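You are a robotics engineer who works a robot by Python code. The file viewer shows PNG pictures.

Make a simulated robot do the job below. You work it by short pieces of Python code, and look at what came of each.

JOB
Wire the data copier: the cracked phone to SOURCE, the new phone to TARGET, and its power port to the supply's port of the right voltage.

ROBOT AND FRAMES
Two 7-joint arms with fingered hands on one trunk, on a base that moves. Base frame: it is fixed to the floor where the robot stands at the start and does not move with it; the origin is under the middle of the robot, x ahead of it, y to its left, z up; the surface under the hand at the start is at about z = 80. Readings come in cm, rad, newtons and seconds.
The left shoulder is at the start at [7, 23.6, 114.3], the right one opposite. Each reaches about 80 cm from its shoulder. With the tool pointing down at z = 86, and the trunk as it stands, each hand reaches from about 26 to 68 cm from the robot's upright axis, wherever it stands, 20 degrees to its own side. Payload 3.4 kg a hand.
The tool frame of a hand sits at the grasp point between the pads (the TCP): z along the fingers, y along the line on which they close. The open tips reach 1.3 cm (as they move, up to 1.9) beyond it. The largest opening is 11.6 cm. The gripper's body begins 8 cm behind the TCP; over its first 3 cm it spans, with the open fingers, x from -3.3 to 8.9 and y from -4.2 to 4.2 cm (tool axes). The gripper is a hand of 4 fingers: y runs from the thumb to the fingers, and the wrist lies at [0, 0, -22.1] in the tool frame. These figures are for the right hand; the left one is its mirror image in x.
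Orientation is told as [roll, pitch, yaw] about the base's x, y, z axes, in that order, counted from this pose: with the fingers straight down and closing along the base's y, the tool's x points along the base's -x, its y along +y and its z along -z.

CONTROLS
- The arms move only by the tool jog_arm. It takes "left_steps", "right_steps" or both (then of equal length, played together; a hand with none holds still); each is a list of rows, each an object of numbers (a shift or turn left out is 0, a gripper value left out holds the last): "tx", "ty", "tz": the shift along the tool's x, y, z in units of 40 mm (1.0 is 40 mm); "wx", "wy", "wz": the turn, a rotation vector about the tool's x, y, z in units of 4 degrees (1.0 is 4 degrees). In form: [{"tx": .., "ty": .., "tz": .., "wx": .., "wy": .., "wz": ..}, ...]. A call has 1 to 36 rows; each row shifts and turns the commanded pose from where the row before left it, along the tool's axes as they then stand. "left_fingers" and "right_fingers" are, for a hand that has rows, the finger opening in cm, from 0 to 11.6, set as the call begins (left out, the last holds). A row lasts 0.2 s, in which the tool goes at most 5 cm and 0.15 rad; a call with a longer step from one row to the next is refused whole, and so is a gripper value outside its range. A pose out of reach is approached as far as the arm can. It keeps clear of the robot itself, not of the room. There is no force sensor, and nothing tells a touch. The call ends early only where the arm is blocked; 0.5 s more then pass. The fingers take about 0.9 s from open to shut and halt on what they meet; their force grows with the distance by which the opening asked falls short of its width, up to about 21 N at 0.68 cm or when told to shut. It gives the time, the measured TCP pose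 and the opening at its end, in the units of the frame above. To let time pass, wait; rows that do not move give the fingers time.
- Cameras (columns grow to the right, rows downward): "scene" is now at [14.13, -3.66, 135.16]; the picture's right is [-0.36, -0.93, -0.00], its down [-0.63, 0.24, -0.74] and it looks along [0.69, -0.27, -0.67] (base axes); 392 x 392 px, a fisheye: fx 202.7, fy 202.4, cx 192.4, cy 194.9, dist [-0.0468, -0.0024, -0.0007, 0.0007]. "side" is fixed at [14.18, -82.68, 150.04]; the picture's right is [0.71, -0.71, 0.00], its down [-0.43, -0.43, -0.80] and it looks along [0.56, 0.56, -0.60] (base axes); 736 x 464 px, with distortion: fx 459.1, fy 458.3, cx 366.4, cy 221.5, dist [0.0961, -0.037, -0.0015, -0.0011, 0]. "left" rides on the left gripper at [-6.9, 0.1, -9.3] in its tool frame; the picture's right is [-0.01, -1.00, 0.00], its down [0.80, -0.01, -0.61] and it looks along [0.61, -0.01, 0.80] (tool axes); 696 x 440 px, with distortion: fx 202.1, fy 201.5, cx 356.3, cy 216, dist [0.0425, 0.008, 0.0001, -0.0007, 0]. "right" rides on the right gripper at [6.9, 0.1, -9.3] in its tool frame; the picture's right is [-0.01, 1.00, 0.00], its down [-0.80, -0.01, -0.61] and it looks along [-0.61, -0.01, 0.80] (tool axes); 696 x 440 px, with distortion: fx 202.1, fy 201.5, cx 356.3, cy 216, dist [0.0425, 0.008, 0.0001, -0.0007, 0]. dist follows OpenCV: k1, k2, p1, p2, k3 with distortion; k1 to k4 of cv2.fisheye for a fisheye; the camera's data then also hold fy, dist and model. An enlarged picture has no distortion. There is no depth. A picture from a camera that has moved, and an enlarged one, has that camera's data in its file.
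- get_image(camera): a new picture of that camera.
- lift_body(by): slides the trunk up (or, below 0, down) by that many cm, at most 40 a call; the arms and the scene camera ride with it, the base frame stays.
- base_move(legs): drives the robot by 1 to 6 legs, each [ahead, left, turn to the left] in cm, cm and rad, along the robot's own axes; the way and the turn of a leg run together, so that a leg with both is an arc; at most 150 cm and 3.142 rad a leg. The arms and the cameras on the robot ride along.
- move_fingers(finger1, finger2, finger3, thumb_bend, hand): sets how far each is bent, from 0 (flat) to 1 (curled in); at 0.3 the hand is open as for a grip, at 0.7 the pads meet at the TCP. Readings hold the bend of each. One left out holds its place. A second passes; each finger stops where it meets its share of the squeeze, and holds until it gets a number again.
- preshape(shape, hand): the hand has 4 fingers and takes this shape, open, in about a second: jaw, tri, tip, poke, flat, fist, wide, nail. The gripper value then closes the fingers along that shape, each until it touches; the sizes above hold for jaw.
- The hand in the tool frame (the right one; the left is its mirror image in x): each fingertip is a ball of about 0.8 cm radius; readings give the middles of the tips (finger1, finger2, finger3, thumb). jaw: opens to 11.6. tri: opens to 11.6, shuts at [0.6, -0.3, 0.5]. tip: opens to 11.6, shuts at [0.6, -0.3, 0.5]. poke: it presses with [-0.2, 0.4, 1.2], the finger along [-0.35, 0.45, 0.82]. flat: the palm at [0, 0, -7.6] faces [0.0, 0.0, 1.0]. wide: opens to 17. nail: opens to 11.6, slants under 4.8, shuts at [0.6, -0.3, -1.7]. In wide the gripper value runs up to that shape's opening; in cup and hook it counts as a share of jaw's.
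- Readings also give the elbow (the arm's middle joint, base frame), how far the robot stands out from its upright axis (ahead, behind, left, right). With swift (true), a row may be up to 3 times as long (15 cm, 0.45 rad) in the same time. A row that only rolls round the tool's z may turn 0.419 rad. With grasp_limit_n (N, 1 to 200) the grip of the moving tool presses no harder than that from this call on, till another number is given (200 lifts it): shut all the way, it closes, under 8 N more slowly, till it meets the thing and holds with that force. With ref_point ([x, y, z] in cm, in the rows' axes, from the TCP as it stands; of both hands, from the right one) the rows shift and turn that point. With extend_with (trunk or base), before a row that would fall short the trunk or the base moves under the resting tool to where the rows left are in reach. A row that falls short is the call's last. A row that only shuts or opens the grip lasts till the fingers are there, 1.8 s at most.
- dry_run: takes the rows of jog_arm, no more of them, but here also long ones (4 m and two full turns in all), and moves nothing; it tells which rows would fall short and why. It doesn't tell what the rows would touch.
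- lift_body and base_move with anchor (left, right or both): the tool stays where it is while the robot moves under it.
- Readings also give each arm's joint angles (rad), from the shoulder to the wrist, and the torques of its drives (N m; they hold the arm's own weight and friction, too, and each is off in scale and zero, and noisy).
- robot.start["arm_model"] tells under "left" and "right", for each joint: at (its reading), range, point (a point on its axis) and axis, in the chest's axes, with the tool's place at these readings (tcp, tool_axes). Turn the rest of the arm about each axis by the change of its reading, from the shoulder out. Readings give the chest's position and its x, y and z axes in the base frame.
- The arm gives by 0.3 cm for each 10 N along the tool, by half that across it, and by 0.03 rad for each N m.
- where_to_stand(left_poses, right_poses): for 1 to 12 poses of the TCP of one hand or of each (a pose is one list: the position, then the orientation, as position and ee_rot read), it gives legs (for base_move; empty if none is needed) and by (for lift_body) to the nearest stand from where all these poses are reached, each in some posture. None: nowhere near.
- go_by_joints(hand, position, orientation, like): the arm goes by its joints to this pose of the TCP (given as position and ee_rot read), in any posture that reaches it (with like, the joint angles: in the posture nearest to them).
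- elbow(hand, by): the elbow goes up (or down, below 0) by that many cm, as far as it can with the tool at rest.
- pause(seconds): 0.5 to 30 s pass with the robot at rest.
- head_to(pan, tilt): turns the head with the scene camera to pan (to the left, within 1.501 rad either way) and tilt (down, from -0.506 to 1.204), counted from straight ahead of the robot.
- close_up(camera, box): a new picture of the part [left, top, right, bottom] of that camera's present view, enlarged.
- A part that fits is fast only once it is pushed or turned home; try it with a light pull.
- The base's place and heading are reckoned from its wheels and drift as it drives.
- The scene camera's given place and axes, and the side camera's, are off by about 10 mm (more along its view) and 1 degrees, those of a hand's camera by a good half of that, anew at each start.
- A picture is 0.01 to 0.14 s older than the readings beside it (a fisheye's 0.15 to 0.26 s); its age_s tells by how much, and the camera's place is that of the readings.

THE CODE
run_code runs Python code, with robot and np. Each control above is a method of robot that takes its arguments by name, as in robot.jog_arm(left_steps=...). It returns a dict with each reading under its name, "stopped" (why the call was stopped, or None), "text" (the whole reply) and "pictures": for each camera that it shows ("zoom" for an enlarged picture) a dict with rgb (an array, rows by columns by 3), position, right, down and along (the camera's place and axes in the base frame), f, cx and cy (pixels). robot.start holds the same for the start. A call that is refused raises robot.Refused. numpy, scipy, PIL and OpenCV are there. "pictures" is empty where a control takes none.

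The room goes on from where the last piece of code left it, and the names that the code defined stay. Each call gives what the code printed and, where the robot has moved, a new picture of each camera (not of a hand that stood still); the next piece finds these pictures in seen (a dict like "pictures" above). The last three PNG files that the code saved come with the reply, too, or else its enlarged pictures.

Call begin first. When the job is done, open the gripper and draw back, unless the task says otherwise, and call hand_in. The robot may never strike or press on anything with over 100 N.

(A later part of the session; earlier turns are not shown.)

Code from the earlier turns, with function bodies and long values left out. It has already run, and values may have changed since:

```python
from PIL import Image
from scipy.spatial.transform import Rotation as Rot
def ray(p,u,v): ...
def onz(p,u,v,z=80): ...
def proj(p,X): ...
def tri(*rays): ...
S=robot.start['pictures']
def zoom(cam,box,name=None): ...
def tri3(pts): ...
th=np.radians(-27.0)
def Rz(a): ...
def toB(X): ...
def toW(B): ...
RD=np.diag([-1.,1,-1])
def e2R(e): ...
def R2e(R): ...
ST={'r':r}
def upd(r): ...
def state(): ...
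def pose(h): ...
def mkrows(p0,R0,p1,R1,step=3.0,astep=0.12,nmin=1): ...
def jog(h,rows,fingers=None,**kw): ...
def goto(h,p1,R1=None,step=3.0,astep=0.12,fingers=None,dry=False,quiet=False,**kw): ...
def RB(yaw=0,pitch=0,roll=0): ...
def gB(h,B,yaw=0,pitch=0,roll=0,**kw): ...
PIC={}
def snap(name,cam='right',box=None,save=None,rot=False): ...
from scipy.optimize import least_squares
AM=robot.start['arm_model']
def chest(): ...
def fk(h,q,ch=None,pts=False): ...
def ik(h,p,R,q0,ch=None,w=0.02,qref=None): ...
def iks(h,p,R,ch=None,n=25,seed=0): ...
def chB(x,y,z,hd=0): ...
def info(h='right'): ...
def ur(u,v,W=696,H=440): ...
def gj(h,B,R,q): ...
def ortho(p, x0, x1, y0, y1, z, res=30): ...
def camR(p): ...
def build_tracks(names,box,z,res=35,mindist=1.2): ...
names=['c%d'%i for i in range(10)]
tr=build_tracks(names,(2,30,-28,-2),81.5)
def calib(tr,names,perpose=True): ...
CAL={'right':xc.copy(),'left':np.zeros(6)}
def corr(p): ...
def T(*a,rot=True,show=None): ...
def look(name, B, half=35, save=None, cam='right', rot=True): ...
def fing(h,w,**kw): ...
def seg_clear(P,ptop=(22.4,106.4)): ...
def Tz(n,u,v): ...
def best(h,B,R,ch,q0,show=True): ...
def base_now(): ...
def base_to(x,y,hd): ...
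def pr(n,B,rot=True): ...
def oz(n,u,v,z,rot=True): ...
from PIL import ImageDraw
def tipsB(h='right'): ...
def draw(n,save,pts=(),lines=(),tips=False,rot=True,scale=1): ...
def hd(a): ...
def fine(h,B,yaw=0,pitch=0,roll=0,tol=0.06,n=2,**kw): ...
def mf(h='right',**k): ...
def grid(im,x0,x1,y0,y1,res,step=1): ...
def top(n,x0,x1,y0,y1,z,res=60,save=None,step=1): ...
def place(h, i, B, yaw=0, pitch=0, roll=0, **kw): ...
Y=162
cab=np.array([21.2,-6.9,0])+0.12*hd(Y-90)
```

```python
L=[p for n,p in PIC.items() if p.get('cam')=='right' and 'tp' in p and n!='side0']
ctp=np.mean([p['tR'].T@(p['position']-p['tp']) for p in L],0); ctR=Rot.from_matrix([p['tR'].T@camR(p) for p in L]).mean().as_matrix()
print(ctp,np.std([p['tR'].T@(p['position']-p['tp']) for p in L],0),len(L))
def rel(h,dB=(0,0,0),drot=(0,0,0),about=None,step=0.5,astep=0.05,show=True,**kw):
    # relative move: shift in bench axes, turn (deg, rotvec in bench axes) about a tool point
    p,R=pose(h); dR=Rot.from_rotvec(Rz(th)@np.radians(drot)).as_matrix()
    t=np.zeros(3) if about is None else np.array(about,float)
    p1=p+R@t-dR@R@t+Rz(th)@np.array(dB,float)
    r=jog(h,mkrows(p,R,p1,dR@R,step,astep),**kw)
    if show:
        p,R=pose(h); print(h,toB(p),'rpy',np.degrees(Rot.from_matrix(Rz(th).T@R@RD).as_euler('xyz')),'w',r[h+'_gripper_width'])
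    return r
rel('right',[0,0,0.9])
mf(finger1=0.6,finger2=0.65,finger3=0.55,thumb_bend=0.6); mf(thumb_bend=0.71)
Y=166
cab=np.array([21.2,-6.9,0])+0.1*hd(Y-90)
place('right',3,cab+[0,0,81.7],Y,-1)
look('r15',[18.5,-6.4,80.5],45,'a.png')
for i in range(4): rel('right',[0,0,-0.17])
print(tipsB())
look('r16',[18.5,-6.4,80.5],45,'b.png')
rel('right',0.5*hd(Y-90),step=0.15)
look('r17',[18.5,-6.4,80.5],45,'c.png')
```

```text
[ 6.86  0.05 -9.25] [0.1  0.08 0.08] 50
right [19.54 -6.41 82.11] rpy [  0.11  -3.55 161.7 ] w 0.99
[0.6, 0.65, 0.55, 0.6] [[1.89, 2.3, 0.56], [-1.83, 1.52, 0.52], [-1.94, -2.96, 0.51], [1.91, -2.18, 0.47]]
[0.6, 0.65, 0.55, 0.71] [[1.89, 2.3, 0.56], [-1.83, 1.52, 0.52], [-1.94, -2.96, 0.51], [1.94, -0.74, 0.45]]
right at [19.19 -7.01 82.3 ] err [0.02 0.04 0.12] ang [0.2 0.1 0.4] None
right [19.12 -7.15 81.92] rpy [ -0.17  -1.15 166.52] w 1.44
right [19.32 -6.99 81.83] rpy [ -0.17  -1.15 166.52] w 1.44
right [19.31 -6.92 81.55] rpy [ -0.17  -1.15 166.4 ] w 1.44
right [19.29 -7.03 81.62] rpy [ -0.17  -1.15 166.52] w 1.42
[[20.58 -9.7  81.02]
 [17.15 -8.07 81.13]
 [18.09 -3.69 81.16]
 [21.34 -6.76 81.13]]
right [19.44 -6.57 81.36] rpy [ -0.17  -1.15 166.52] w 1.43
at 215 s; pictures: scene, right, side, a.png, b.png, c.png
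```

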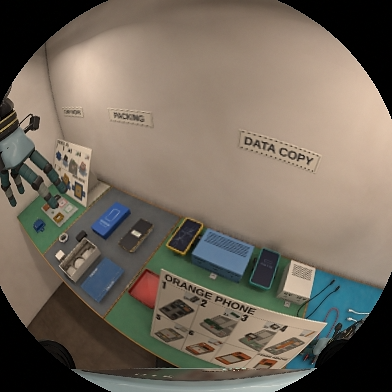

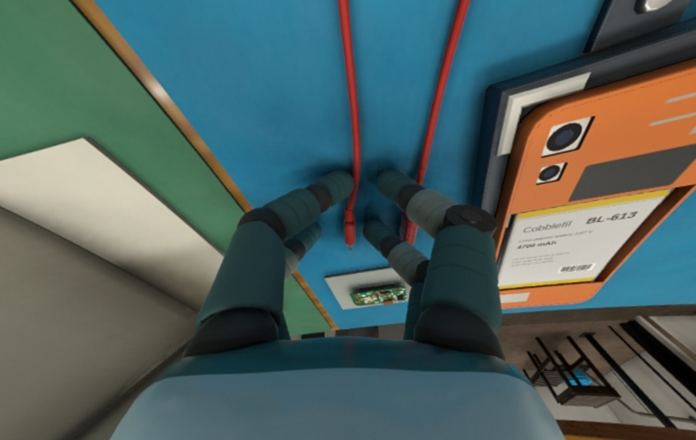

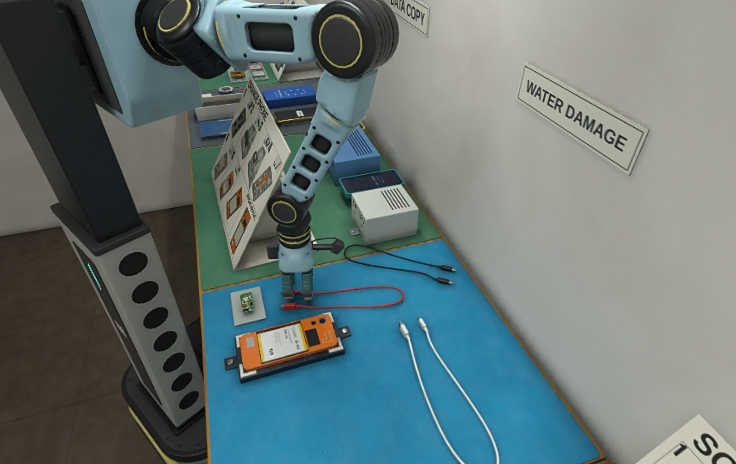

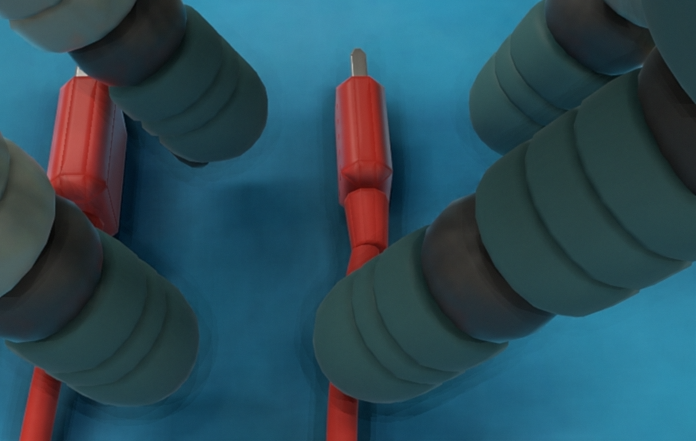

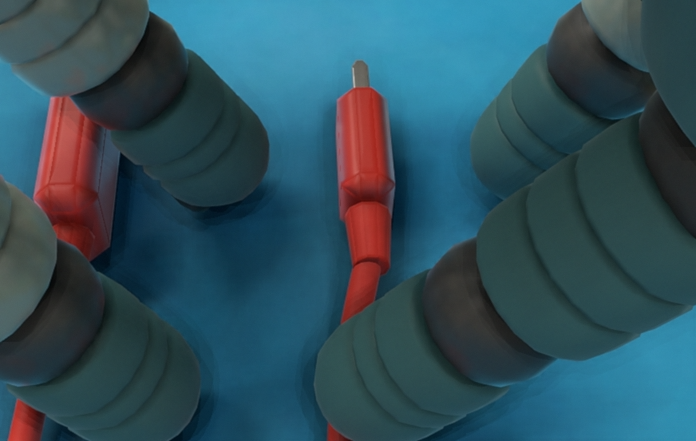

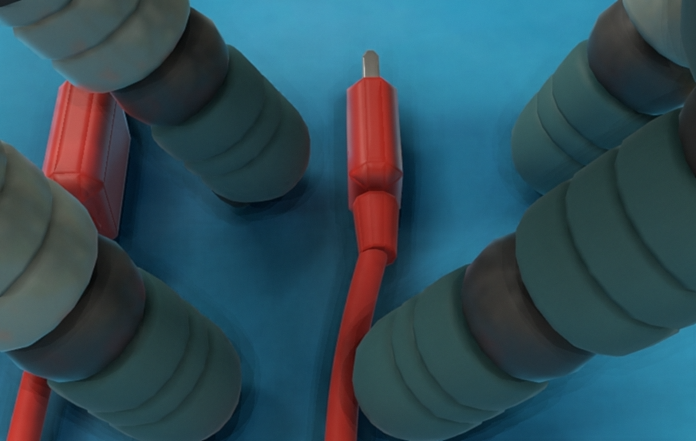

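```python
rel('right',[0,0,0.9])
mf(finger1=0.63,finger2=0.68)
rel('right',1.05*hd(Y+90))
look('r15',[18.5,-6.4,80.5],45,'a.png')
rel('right',[0,0,-0.9],step=0.2)
print(tipsB())
look('r16',[18.5,-6.4,80.5],45,'b.png')
rel('right',0.5*hd(Y-90),step=0.15)
look('r17',[18.5,-6.4,80.5],45,'c.png')
```

```text
right [19.44 -6.54 82.32] rpy [ -0.06  -1.15 166.52] w 1.43
[0.63, 0.68, 0.55, 0.71] [[1.87, 1.8, 0.52], [-1.91, 1.1, 0.52], [-1.94, -2.96, 0.51], [1.92, -0.56, 0.4]]
right [19.26 -7.54 82.45] rpy [ -0.17  -1.15 166.52] w 0.97
right [19.2  -7.46 81.46] rpy [ -0.17  -1.15 166.52] w 0.94
[[20.59 -9.64 80.9 ]
 [17.07 -8.08 80.98]
 [17.99 -4.12 81.  ]
 [21.19 -7.36 81.02]]
right [19.26 -7.11 81.45] rpy [ -0.06  -1.09 166.4 ] w 0.81
at 220 s; pictures: scene, right, side, a.png, b.png, c.png
```

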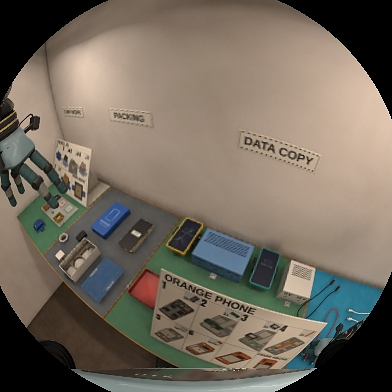

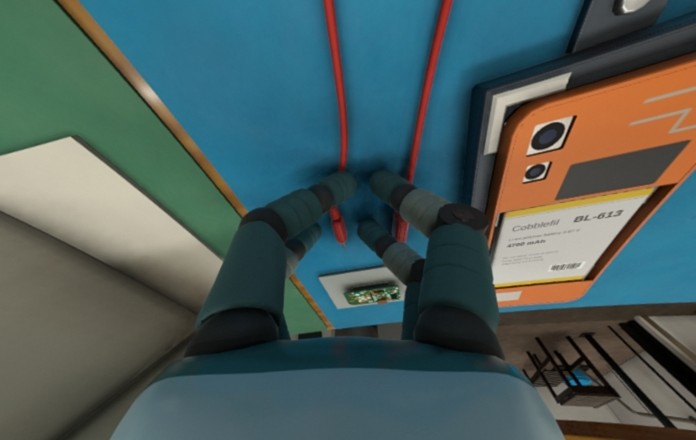

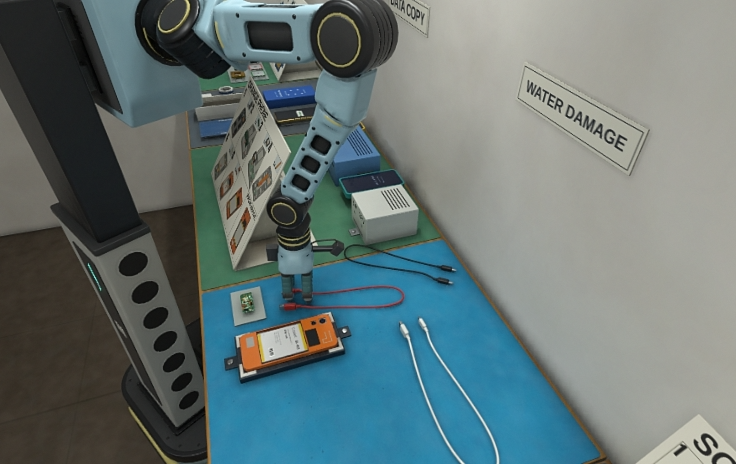

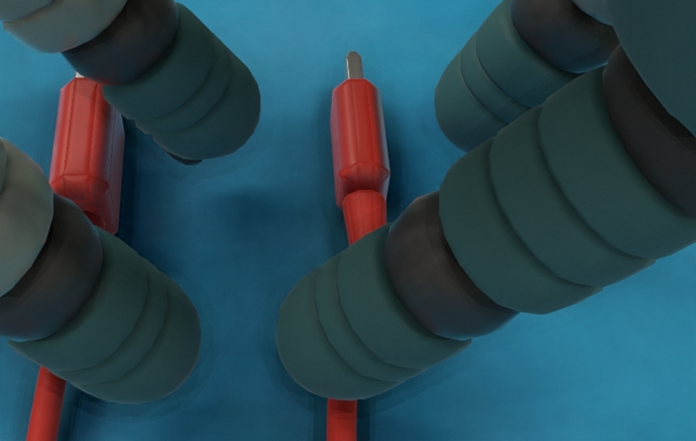

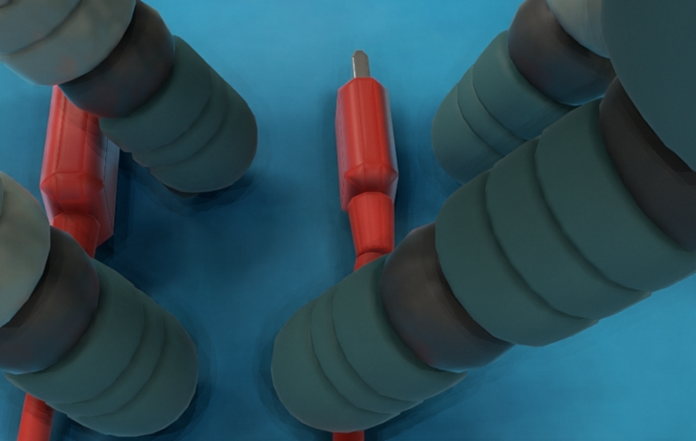

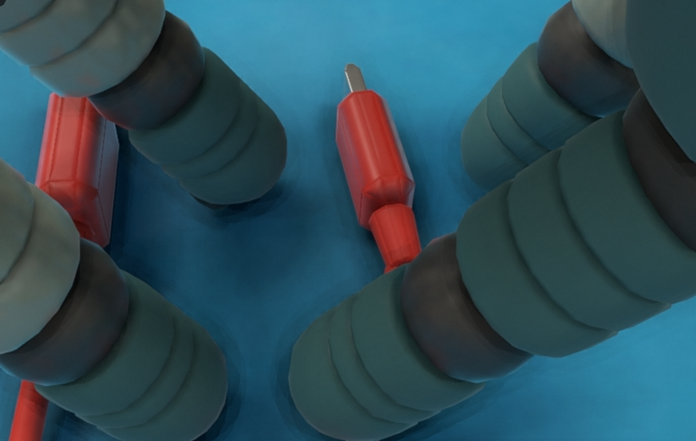

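```python
rel('right',[0,0,1.5],step=0.4); rel('right',[0,0,2.5],step=1)
upd(robot.preshape(shape='jaw',hand='right')) if False else None
def RY(a): return Rz(th)@Rot.from_euler('y',a,degrees=True).as_matrix()@Rz(th).T
def leftpose(H,u=90,rot=0,tilt=45):
    # left front pair on point H of a plug heading u, turned by rot about the plug's axis
    R=Rot.from_rotvec(Rz(th)@hd(u)*np.radians(rot)).as_matrix()@RB(u,tilt)
    return toW(H)-R@np.array([1.9,0,0.45]),R
ch=chest(); rgL=np.array(AM['left']['range'])
print(ST['r']['left_joint angles'])
for H,u in [([30,50,96],90),([30,40,112],90),([29,48,100],110)]:
    print(H,u)
    p,R=leftpose(H,u)
    for m,q,el in iks('left',p,R,ch,n=14)[:6]:
        qs=[q];ms=[m]
        for a in (-30,-60,-90):
            q2,e=ik('left',*leftpose(H,u,a),qs[-1],ch,w=0.05);qs.append(q2);ms.append(np.min(np.minimum(q2-rgL[:,0],rgL[:,1]-q2)) if e<0.1 else -1)
        print('  ',np.round(ms,2),q,el,'->',qs[-1],toB(fk('left',qs[-1],ch,True)[2][3]))
```

```text
right [19.25 -7.06 82.85] rpy [ -0.17  -1.15 166.52] w 1.0
right [19.18 -6.91 85.43] rpy [ -0.17  -1.15 166.4 ] w 1.0
[2.454, 1.208, -1.791, 1.943, -1.038, 2.005, -0.75]
[30, 50, 96] 90
   [0.77 0.91 0.84 1.02] [ 1.22  0.61 -1.57  1.29 -0.98  1.24 -0.05] [  0.97  70.54 119.37] -> [ 0.24  0.68 -0.71  1.49 -0.61  0.83 -1.95] [-13.24  65.33 106.33]
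   [0.02 0.22 0.66 0.51] [ 1.77  0.35 -2.55  1.29 -0.    1.   -0.54] [  6.86  67.41 130.47] -> [ 0.79  0.87 -1.53  1.49  0.25  0.75 -2.49] [ -9.1   71.45 113.71]
[30, 40, 112] 90
   [0.82 0.53 0.35 0.39] [ 1.52  0.59 -1.55  1.65 -0.91  1.19  0.42] [  2.72  70.93 126.62] -> [ 1.37  0.96 -1.9   2.12 -2.05 -0.35  0.1 ] [ -7.11  74.6  123.2 ]
   [0.02 0.14 0.35 0.39] [ 2.27  0.22 -2.55  1.65  0.23  0.95 -0.33] [  4.96  62.59 143.2 ] -> [ 0.76  0.96 -1.23  2.12 -0.24  0.19 -1.89] [-10.85  72.51 115.31]
[29, 48, 100] 110
   [0.75 0.47 0.4  0.45] [ 1.25  0.87 -1.57  1.76 -1.12  0.9   0.45] [ -5.11  73.74 121.36] -> [ 0.28  0.97 -1.05  1.96 -2.41 -0.31 -0.  ] [-17.1   69.52 111.21]
   [0.41 0.17 0.02 0.02] [ 0.6   0.65 -0.72  1.76  1.53 -1.36 -2.59] [ -6.78  68.23 109.92] -> [ 0.19  0.94 -0.94  1.96  0.53  0.27 -2.98] [-17.87  68.53 110.21]
   [0.02 0.14 0.36 0.32] [ 1.98  0.57 -2.55  1.76 -0.04  0.58 -0.26] [  1.31  70.66 135.  ] -> [ 1.3   0.92 -2.24  1.96 -1.61 -0.79 -0.43] [ -7.11  74.12 120.94]
at 222 s; pictures: scene, right, side
```

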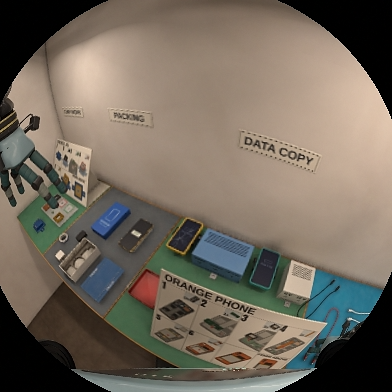

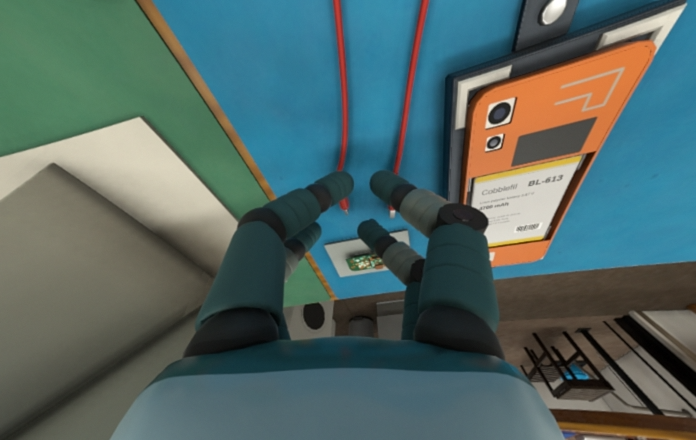

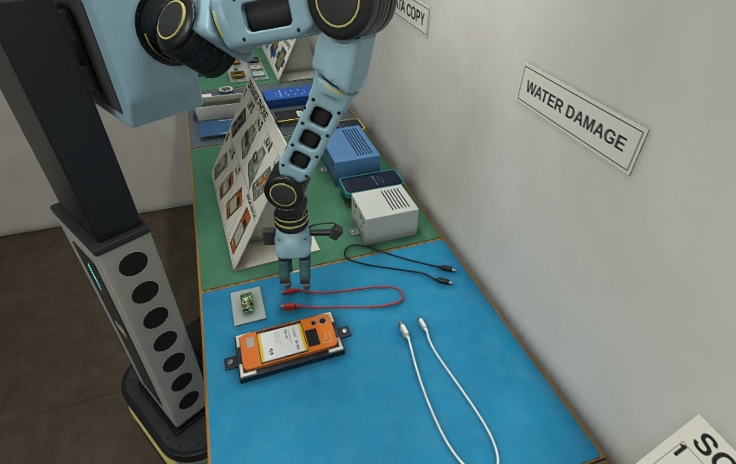

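```python
r=gB('left',[20,66,118],60,0); info('left')
calL=[([32,62,104],90,10,0),([34,60,97],90,0,0),([33,62,97],125,5,0),([33,60,97],150,0,0),([34,61,98],100,25,0),([33,62,97],100,10,15),([34,60,97],70,15,-12)]
ims=[]
for i,(B,y,p_,ro) in enumerate(calL):
    q,e=ik('left',toW(B),RB(y,p_,ro),np.array(ST['r']['left_joint angles']),w=0.05)
    print(i,q,round(e,2))
    if e>0.1: continue
    r=gB('left',B,y,p_,ro)
    if r['stopped']: break
    state()
    ims.append(look('lc%d'%i,[42,54,84],95,cam='left')['rgb'][::-2,::-2])
while len(ims)%2: ims.append(ims[-1]*0)
Image.fromarray(np.vstack([np.hstack(ims[i:i+2]) for i in range(0,len(ims),2)])).save('a.png')
```

```text
left at B [ 20.03  66.16 118.1 ] err [0.1  0.13 0.1 ] ang err 0.24 deg w 11.59
q [2.192, 0.991, -1.918, 1.874, -1.204, 1.649, -0.183] elbow [ -9.54  73.95 136.91] chest [ -6.71  23.83 127.82] clear [38.2 39. ]
0 [ 1.8   0.59 -1.97  1.41 -1.16  1.3   0.22] 0.0
left at B [ 32.17  61.82 103.87] err [ 0.07 -0.23 -0.13] ang err 0.13 deg w 11.59
1 [ 1.75  0.39 -2.11  1.36 -1.29  1.15  0.37] 0.0
left at B [34.12 59.98 97.29] err [ 0.1  -0.07  0.29] ang err 0.17 deg w 11.59
2 [ 1.77  0.5  -2.14  1.42 -1.25  1.07  0.9 ] 0.0
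left at B [32.76 62.07 96.77] err [-0.18  0.17 -0.23] ang err 0.23 deg w 11.59
3 [ 1.82  0.39 -2.21  1.43 -1.23  1.09  1.42] 0.0
left at B [32.87 59.98 97.08] err [-0.12  0.04  0.08] ang err 0.27 deg w 11.59
4 [ 1.57  0.59 -1.88  1.22 -1.01  1.18  0.14] 0.0
left at B [33.94 61.03 98.15] err [-0.04  0.05  0.15] ang err 0.33 deg w 11.59
5 [ 1.59  0.3  -1.99  0.91 -1.07  1.47  0.17] 0.0
left at B [33.09 61.87 97.1 ] err [ 0.02 -0.15  0.1 ] ang err 0.21 deg w 11.59
6 [ 1.57  0.6  -1.88  1.35 -1.19  1.1  -0.2 ] 0.0
left at B [34.05 60.09 96.84] err [ 0.09  0.06 -0.16] ang err 0.15 deg w 11.59
at 240 s; pictures: scene, left, side, a.png
```

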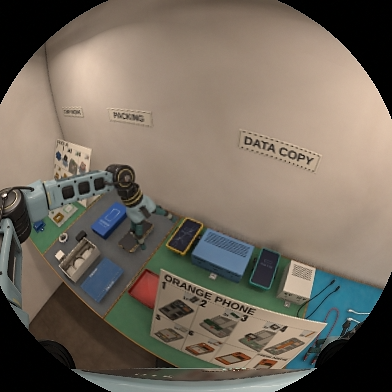

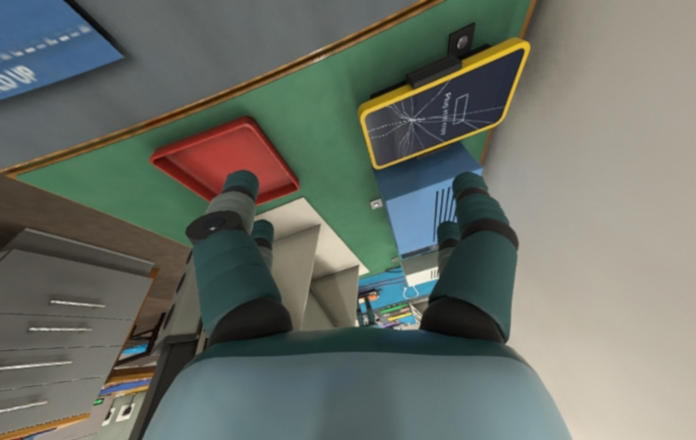

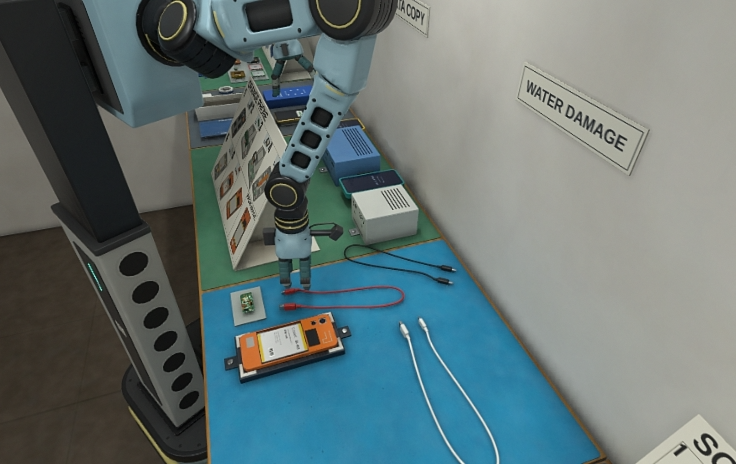

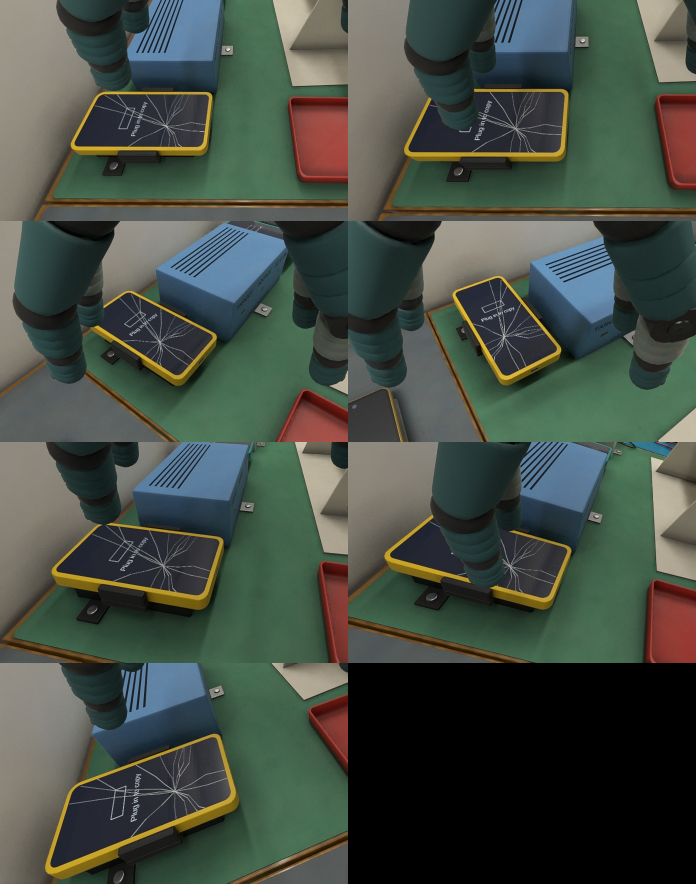

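```python
namesL=['lc%d'%i for i in range(7)]+['q2','q3','q4']
trL=build_tracks(namesL,(37.3,52,52,59.5),84.55,res=40,mindist=1.0)
print(len(trL),np.bincount([len(t) for t in trL]),{n:sum(any(a==n for a,_ in t) for t in trL) for n in namesL})
def calib2(tr,names):
    idx={n:i for i,n in enumerate(names)}
    ci=np.array([idx[a] for t in tr for a,_ in t]);ti=np.array([j for j,t in enumerate(tr) for _ in t])
    uv=np.array([b for t in tr for _,b in t],float)
    isL=np.array([PIC[n]['cam']=='left' for n in names]).astype(int)
    CR=np.array([camR(PIC[n]) for n in names]);CP=np.array([PIC[n]['position'] for n in names])
    f=np.array([PIC[n]['f'] for n in names]);c=np.array([[PIC[n]['cx'],PIC[n]['cy']] for n in names])
    dc=np.c_[(uv-c[ci])/f[ci,None],np.ones(len(ci))];dc/=np.linalg.norm(dc,axis=1)[:,None]
    def res(x,ret=False):
        k=x[:12].reshape(2,6);dR=Rot.from_rotvec(k[:,3:]).as_matrix()[isL]; pp=x[12:].reshape(-1,6)
        R=Rot.from_rotvec(pp[:,3:]).as_matrix()@CR@dR; P=CP+np.einsum('nij,nj->ni',CR,k[isL,:3])+pp[:,:3]
        d=np.einsum('nij,nj->ni',R[ci],dc);o=P[ci]
        M=np.eye(3)-d[:,:,None]*d[:,None,:];Mw=M*W_[:,None,None]
        A=np.zeros((len(tr),3,3));b=np.zeros((len(tr),3))
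        np.add.at(A,ti,Mw);np.add.at(b,ti,np.einsum('nij,nj->ni',Mw,o))
        X=np.linalg.solve(A+1e-9*np.eye(3),b[...,None])[...,0]
        v=X[ti]-o;e=np.einsum('nij,nj->ni',M,v)/np.linalg.norm(v,axis=1)[:,None]*f[ci,None]
        if ret: return X,np.linalg.norm(e,axis=1)
        return np.r_[(e*np.sqrt(W_)[:,None]).ravel()/0.5,(pp[:,:3]/0.08).ravel(),(pp[:,3:]/0.0015).ravel(),k[:,:3].ravel()/0.7,k[:,3:].ravel()/0.01]
    W_=np.ones(len(ci));x=np.zeros(12+6*len(names));x[:6]=CAL['right']
    for it in range(5):
        s=least_squares(res,x);x=s.x;X,e=res(x,ret=True);W_[:]=1/(1+(e/(3.0 if it<2 else 0.8))**2)**2
    sd=np.sqrt(np.diag(np.linalg.inv(s.jac.T@s.jac)))
    for o in (0,6): print('dt',x[o:o+3],'+-',sd[o:o+3],'drot',np.degrees(x[o+3:o+6]),'+-',np.degrees(sd[o+3:o+6]))
    print('med',np.median(e)); return x,X
x2,X2=calib2(tr+trL,names+namesL)
XB=toB(X2[len(tr):]); print(np.percentile(XB[:,2],[10,50,90]))
ok=abs(XB[:,2]-np.median(XB[:,2]))<0.15
print(np.linalg.lstsq(np.c_[XB[ok,:2]-[44,56],np.ones(ok.sum())],XB[ok,2],rcond=None)[0]*[57.3,57.3,1])
print(x2[12:].reshape(-1,6)[10:,:3])
```

```text
125 [ 0  0  0  0 32 31 14 17 18 11  2] {'lc0': 97, 'lc1': 82, 'lc2': 82, 'lc3': 81, 'lc4': 85, 'lc5': 29, 'lc6': 82, 'q2': 58, 'q3': 74, 'q4': 79}
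dt [ 0.25 -0.04 -0.97] +- [0.06 0.1  0.13] drot [0.04 0.14 0.22] +- [0.1  0.16 0.19]
dt [ 0.09 -0.03 -1.2 ] +- [0.11 0.12 0.18] drot [-0.06 -0.08  0.09] +- [0.17 0.22 0.21]
med 0.13583340357734705
[84.74 84.77 84.8 ]
[-0.24 -0.15 84.77]
[[-0.07  0.04 -0.02]
 [ 0.01  0.02 -0.02]
 [ 0.01 -0.08  0.03]
 [-0.01  0.02 -0.01]
 [ 0.   -0.02 -0.03]
 [ 0.03 -0.02  0.01]
 [ 0.07  0.02  0.05]
 [ 0.07  0.06  0.03]
 [-0.06 -0.01  0.  ]
 [-0.05 -0.03 -0.04]]
at 240 s; pictures: none, as the robot has not moved
```

```python
CAL['right']=x2[:6].copy();CAL['left']=x2[6:12].copy()
CT={}
for h in ('right','left'):
    L=[p for n,p in PIC.items() if p.get('cam')==h and 'tp' in p]
    t=np.mean([p['tR'].T@(p['position']-p['tp']) for p in L],0) if h=='right' else np.array([-6.9,0.08,-9.28])
    Rm=Rot.from_matrix([p['tR'].T@camR(p) for p in L]).mean().as_matrix()
    print(h,np.mean([p['tR'].T@(p['position']-p['tp']) for p in L],0))
    CT[h]=(t+Rm@CAL[h][:3],Rm@Rot.from_rotvec(CAL[h][3:]).as_matrix(),t,Rm)
    print(CT[h][0])
def tcam(n):
    # the picture's camera in its own tool frame
    p=PIC[n];q=dict(p);t,Rm=CT[p['cam']][:2];q['position']=t;q['right'],q['down'],q['along']=Rm.T;return q
def tpose(n):
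    # tool pose of a picture: mean of the reading and the picture's own pose
    p=PIC[n];_,_,t,Rm=CT[p['cam']]
    R=Rot.from_matrix([p['tR'],camR(p)@Rm.T]).mean().as_matrix()
    return (p['tp']+p['position']-R@t)/2,R
def corr(p):
    if p.get('cam') not in CT: return p
    tc,Rc,t,Rm=CT[p['cam']]
    R=Rot.from_matrix([p['tR'],camR(p)@Rm.T]).mean().as_matrix();tp=(p['tp']+p['position']-R@t)/2
    q=dict(p);q['position']=tp+R@tc;q['right'],q['down'],q['along']=(R@Rc).T;return q
H0=np.array([30,50,96.])
p,R=leftpose(H0+[0,13,4]); goto('left',p,R); info('left')
upd(robot.preshape(shape='jaw',hand='right')) if False else None
fing('right',1.9)
gB('right',[19.1,-6.3,84.3],166); state()
look('r18',[17.8,-6,80.6],45)
draw('r18','a.png',tips=True)
top('r18',14,22,-11,-2,81.25,70,'b.png')
```

```text
right [ 6.86  0.05 -9.25]
[  7.48   0.31 -10.  ]
left [-6.86  0.11 -9.21]
[ -7.65  -0.01 -10.22]
left at B [29.92 64.77 99.09] err [-0.03  0.14  0.12] ang err 0.26 deg w 11.59
q [1.417, 0.625, -1.765, 0.899, -0.728, 1.51, -0.37] elbow [  1.8   71.13 123.51] chest [ -6.64  23.8  127.58] clear [30.  32.8]
tip w 1.9 bend [0.63, 0.64, 0.63, 0.64] tips [[1.88, 1.79, 0.36], [-1.81, 1.62, 0.46], [-1.91, -1.82, 0.53], [1.83, -1.67, 0.52]]
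right at B [18.98 -6.32 84.13] err [-0.12  0.03 -0.17] ang err 0.14 deg w 1.9
at 244 s; pictures: scene, right, left, side, a.png, b.png
```

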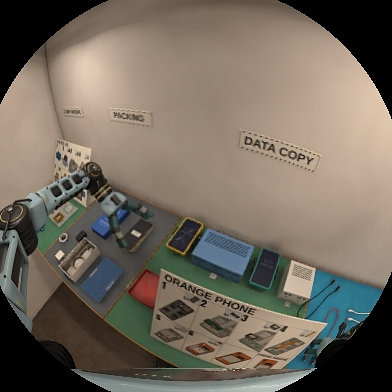

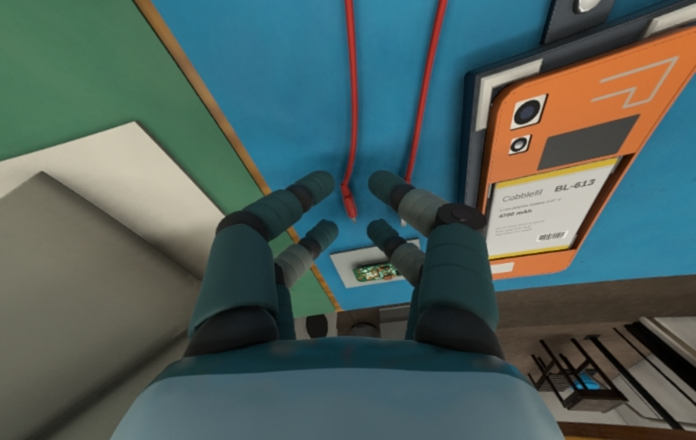

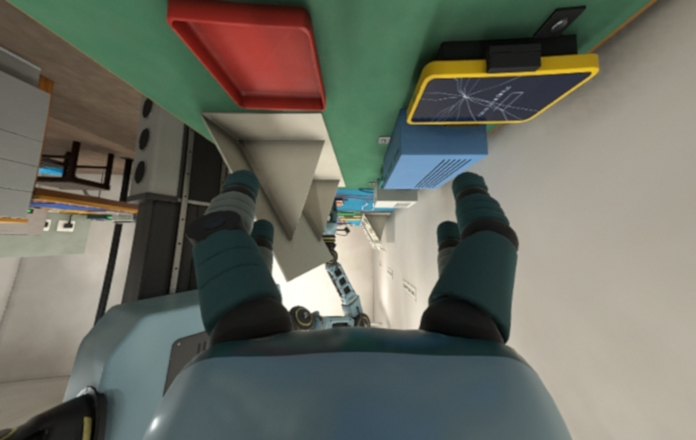

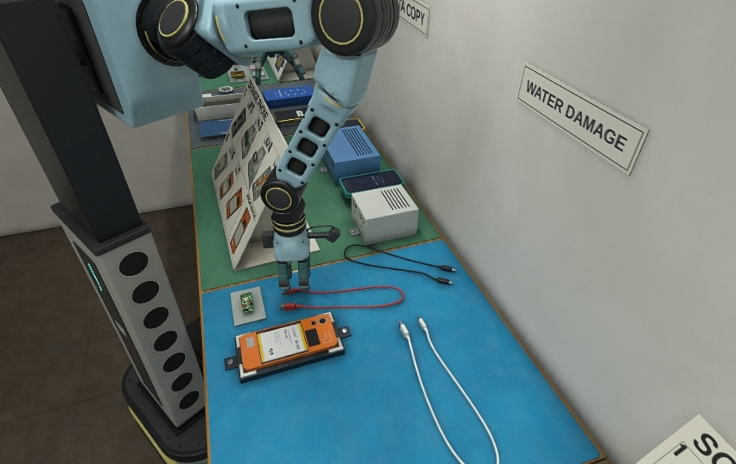

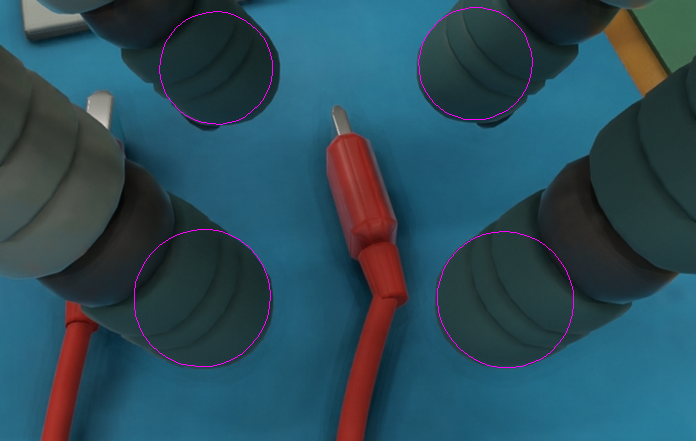

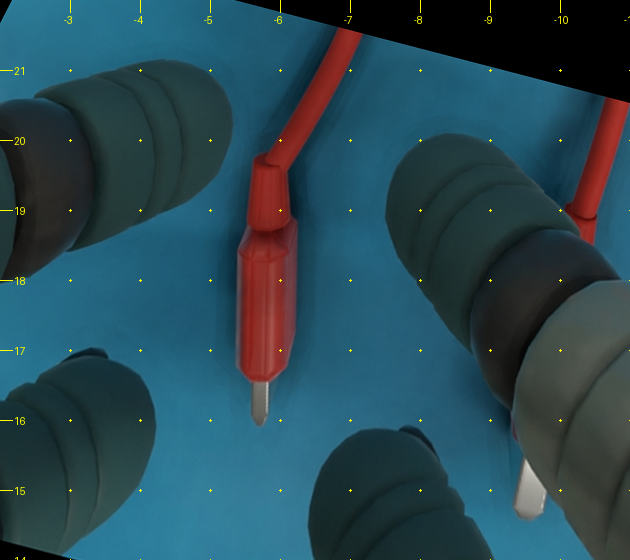

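```python
mf(finger1=0.57,finger2=0.645,finger3=0.645,thumb_bend=0.57)
FP=np.array([-1.9,0,0.45])
place('right',FP,np.array([17.95,-5.79,82.6]),178)
state(); look('r19',[17.8,-6,80.6],45)
def tz_(n,u,v,z):
    # pixel -> point at world height z, in that picture's tool frame
    tp,R=tpose(n); return R.T@(toW(oz(n,u,v,z))-tp)
draw('r19','a.png',tips=True)
rel('right',[0,0,-1.6],step=0.4)
look('r20',[17.8,-6,80.6],45,'b.png')
```

```text
[0.56, 0.64, 0.64, 0.56] [[1.97, 2.87, 0.48], [-1.91, 1.7, 0.49], [-1.96, -1.74, 0.44], [1.94, -2.8, 0.51]]
right at [19.79 -5.85 83.2 ] err [-0.05  0.    0.15] ang [-0.   -0.06 -0.2 ] None
right [19.88 -5.71 81.52] rpy [ -0.06  -0.06 177.69] w 4.13
at 248 s; pictures: scene, right, side, a.png, b.png
```

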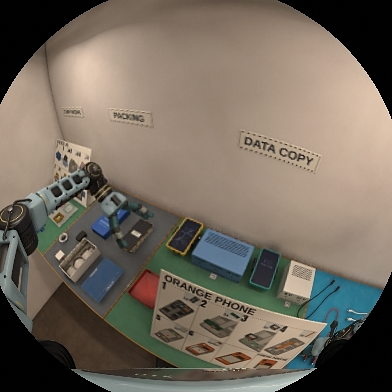

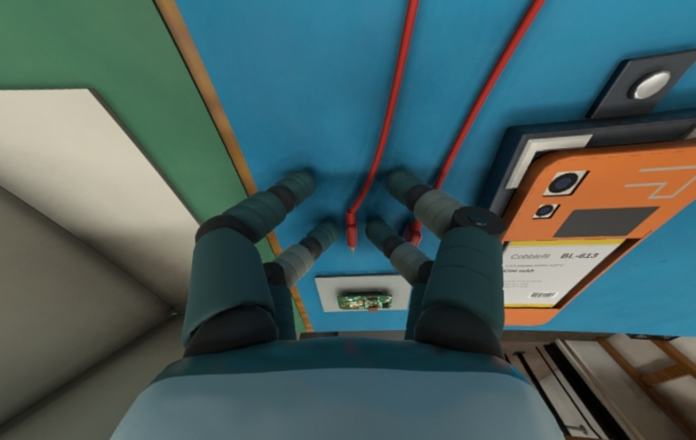

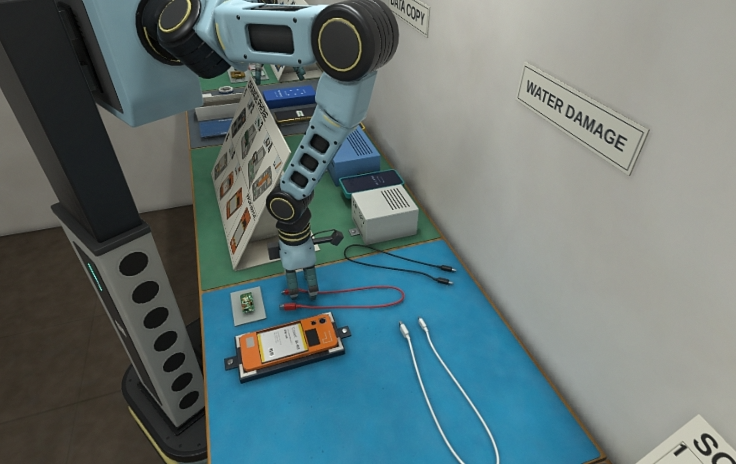

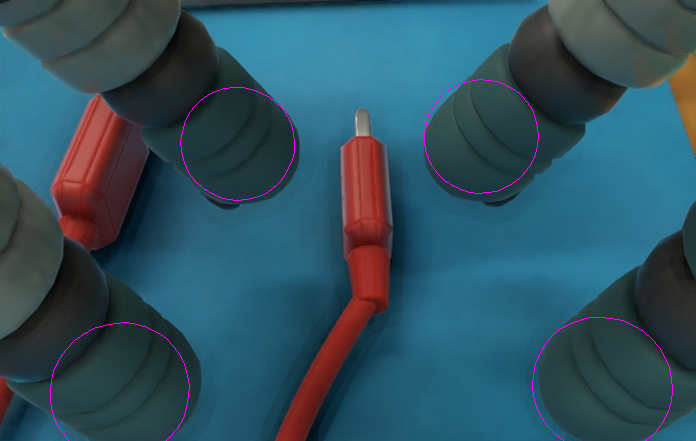

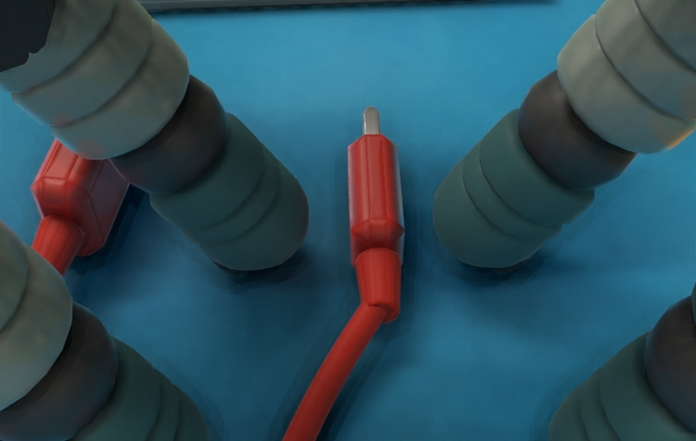

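```python
rel('right',[0,0,-0.1])
mf(finger2=0.74,finger3=0.74)
def lookT(name,t,half=45,save=None,cam='right',rot=True):
    p,R=pose(cam); return look(name,toB(p+R@np.array(t,float)),half,save,cam,rot)
lookT('g1',[-1.2,0,0.5],45,'a.png')
rel('right',[0,0,4],step=0.8)
state()
print(ST['r']['right_fingertips'],ST['r']['right_bend'])
lookT('g2',[-1.2,0,0.5],45,'b.png')
u,v=proj(S['side'],pose('right')[0])[0]
zoom('side',[u-45,v-30,u+45,v+30],'c.png')
```

```text
right [19.89 -5.98 81.48] rpy [ -0.11   0.   177.8 ] w 4.13
[0.56, 0.7, 0.69, 0.56] [[1.97, 2.87, 0.48], [-1.84, 0.95, 0.27], [-1.91, -0.95, 0.31], [1.94, -2.8, 0.51]]
right [19.97 -5.82 85.38] rpy [ -0.11   0.11 177.8 ] w 4.13
[[1.97, 2.87, 0.48], [-1.87, 0.84, 0.35], [-1.94, -1.0, 0.42], [1.94, -2.8, 0.51]] [0.56, 0.7, 0.69, 0.56]
at 252 s; pictures: scene, right, side, a.png, b.png, c.png
```

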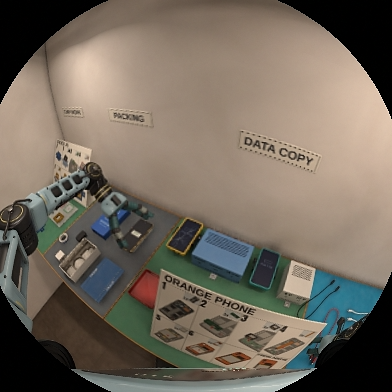

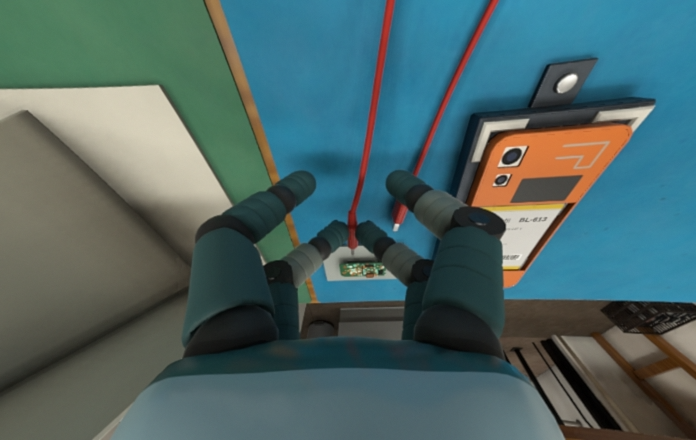

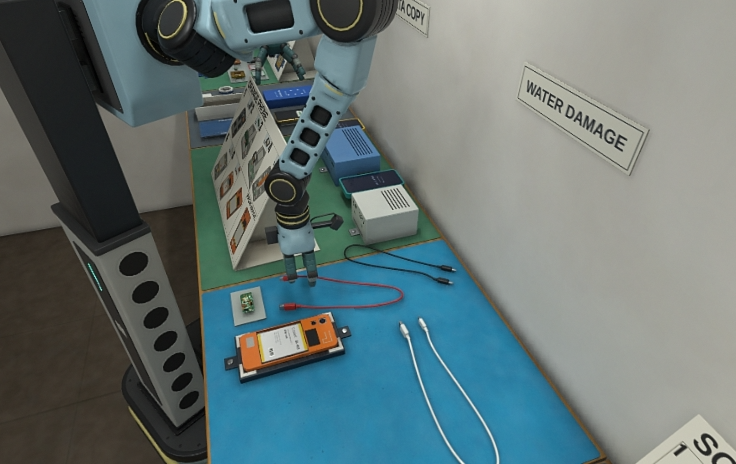

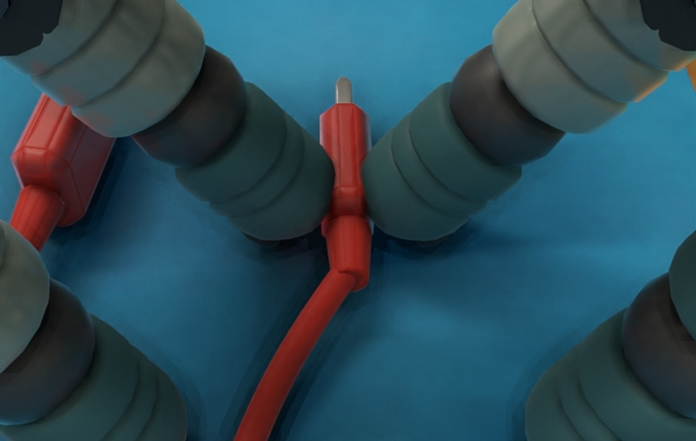

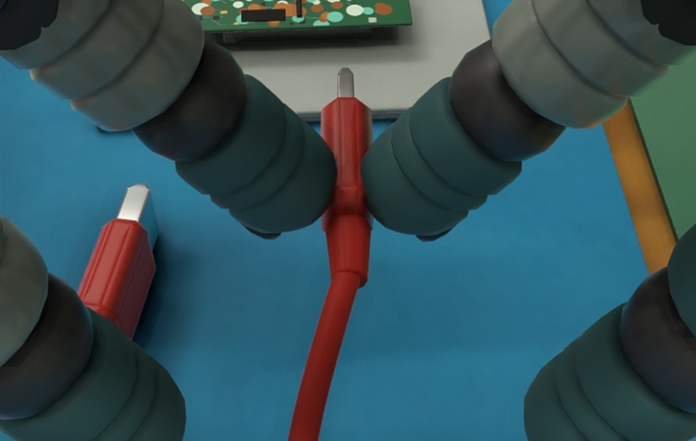

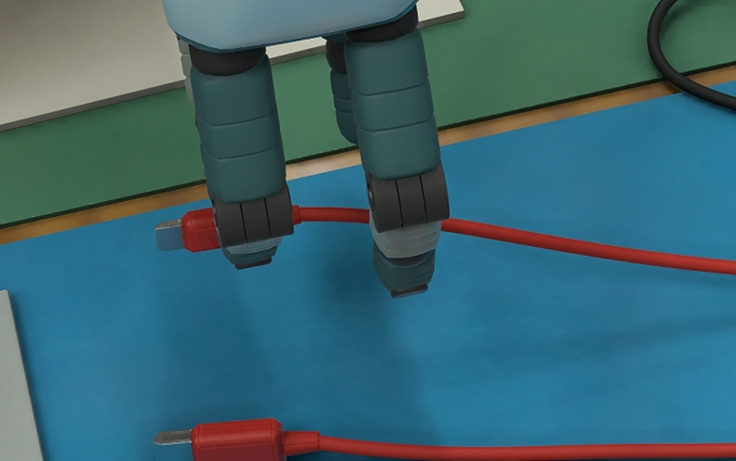

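```python
def pathrows(h,wps,step=2.5,astep=0.12):
    p,R=pose(h);rows=[]
    for w in wps:
        p1=toW(w[0]);R1=w[1] if np.ndim(w[1])==2 else RB(*w[1:])
        rows+=mkrows(p,R,p1,R1,step,astep);p,R=p1,R1
    return rows
def dry(h,wps):
    rows=pathrows(h,wps,5,0.15)
    if len(rows)>36: rows=pathrows(h,wps,9,0.3)
    print(robot.dry_run(**{h+'_steps':rows})['text'].split('\n')[0])
def path(h,wps,step=2.0,astep=0.1,**kw):
    r=jog(h,pathrows(h,wps,step,astep),**kw); p,R=pose(h)
    print(h,toB(p),'rpy',np.degrees(Rot.from_matrix(Rz(th).T@R@RD).as_euler('xyz')),'|',[l for l in r['text'].split('\n') if 'short' in l or 'block' in l or 'reach' in l]); info(h); return r
info()
W1=[([26,-5,87],140),([31.5,-1,88],100),([31.5,10,89],90),([31.5,30,90],90),([30.5,46,96],90)]
dry('right',W1)
path('right',W1[:2])
```

```text
q [-0.724, 2.108, -0.916, 2.436, -0.295, -0.489, -2.021] elbow [ 30.12 -10.93 135.71] chest [ -6.66  23.84 127.82] clear [11.3 24.4]
every row is in reach
right [31.39 -0.88 87.95] rpy [ -0.29   0.34 100.28] | []
q [-0.653, 2.318, -0.588, 2.339, 0.653, -0.248, -1.285] elbow [ 31.48  -6.14 140.15] chest [ -6.62  23.88 127.82] clear [11.  24.5]
at 255 s; pictures: scene, right, side
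```

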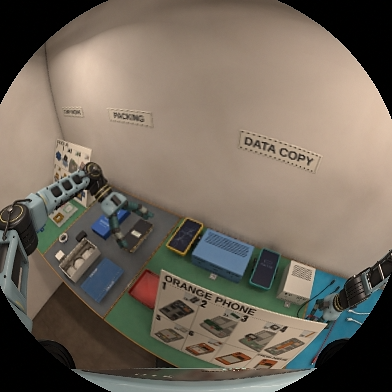

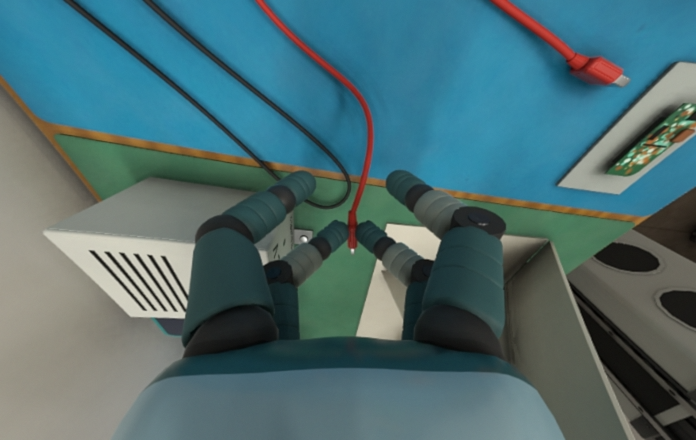

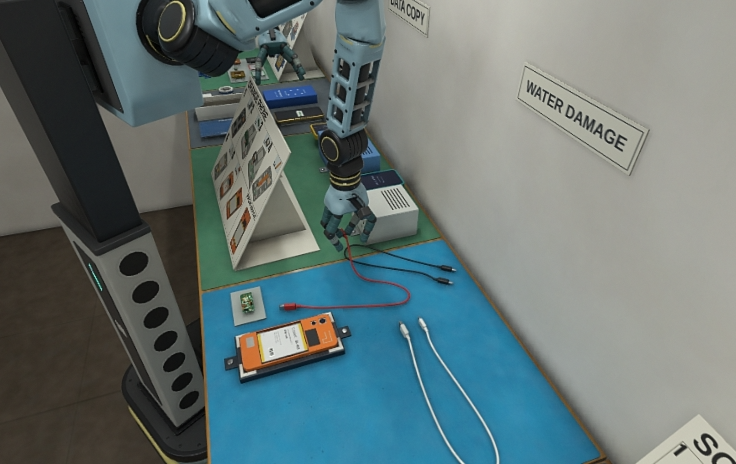

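```python
dry('right',W1[2:]+[([31,52,92],0),([31,55.7,84.2],0)])
r=upd(robot.elbow(hand='right',by=-10)); print(r['stopped']); info()
dry('right',W1[2:]+[([31,52,92],0),([31,55.7,84.2],0)])
```

```text
every row is in reach
None
q [0.951, 1.906, -1.78, 2.349, 1.075, -0.88, -2.222] elbow [ 18.54 -20.02 130.42] chest [ -6.69  23.82 127.45] clear [11.1 24.2]
every row is in reach
at 258 s; pictures: scene, side
```

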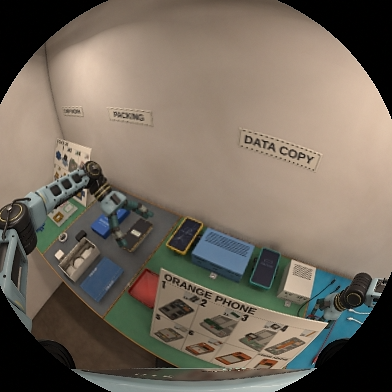

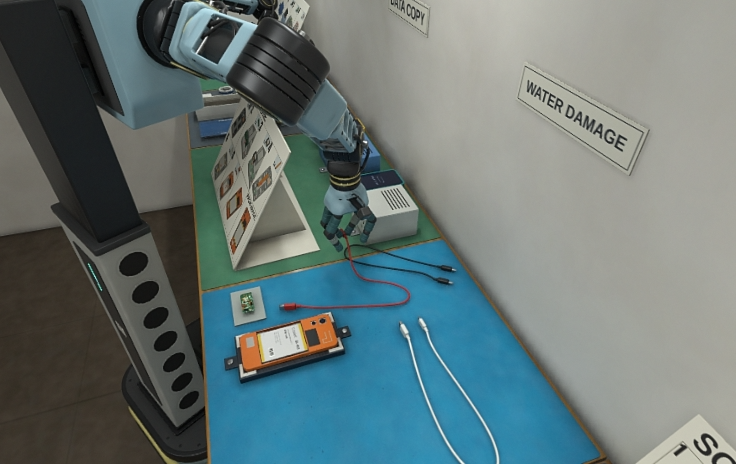

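```python
path('right',[([31.5,10,89],90),([31.5,22,89.5],90)])
zoom('side',[220,170,480,340],'a.png')
path('right',[([31.5,34,90],90)])
zoom('side',[220,170,480,340],'b.png')
```

```text
right [31.58 21.94 89.47] rpy [ 0.17 -0.17 89.97] | []
q [1.1, 1.089, -1.672, 2.234, 1.066, -1.306, -1.417] elbow [ 33.35  -7.33 120.49] chest [ -6.71  23.92 127.87] clear [11.  18.5]
right [31.58 33.96 90.07] rpy [ 0.    0.17 89.85] | []
q [1.134, 0.642, -1.6, 1.918, 1.14, -1.422, -1.326] elbow [ 36.28   4.35 117.81] chest [ -6.63  24.01 127.87] clear [11.8 15.7]
at 263 s; pictures: scene, right, side, a.png, b.png
```

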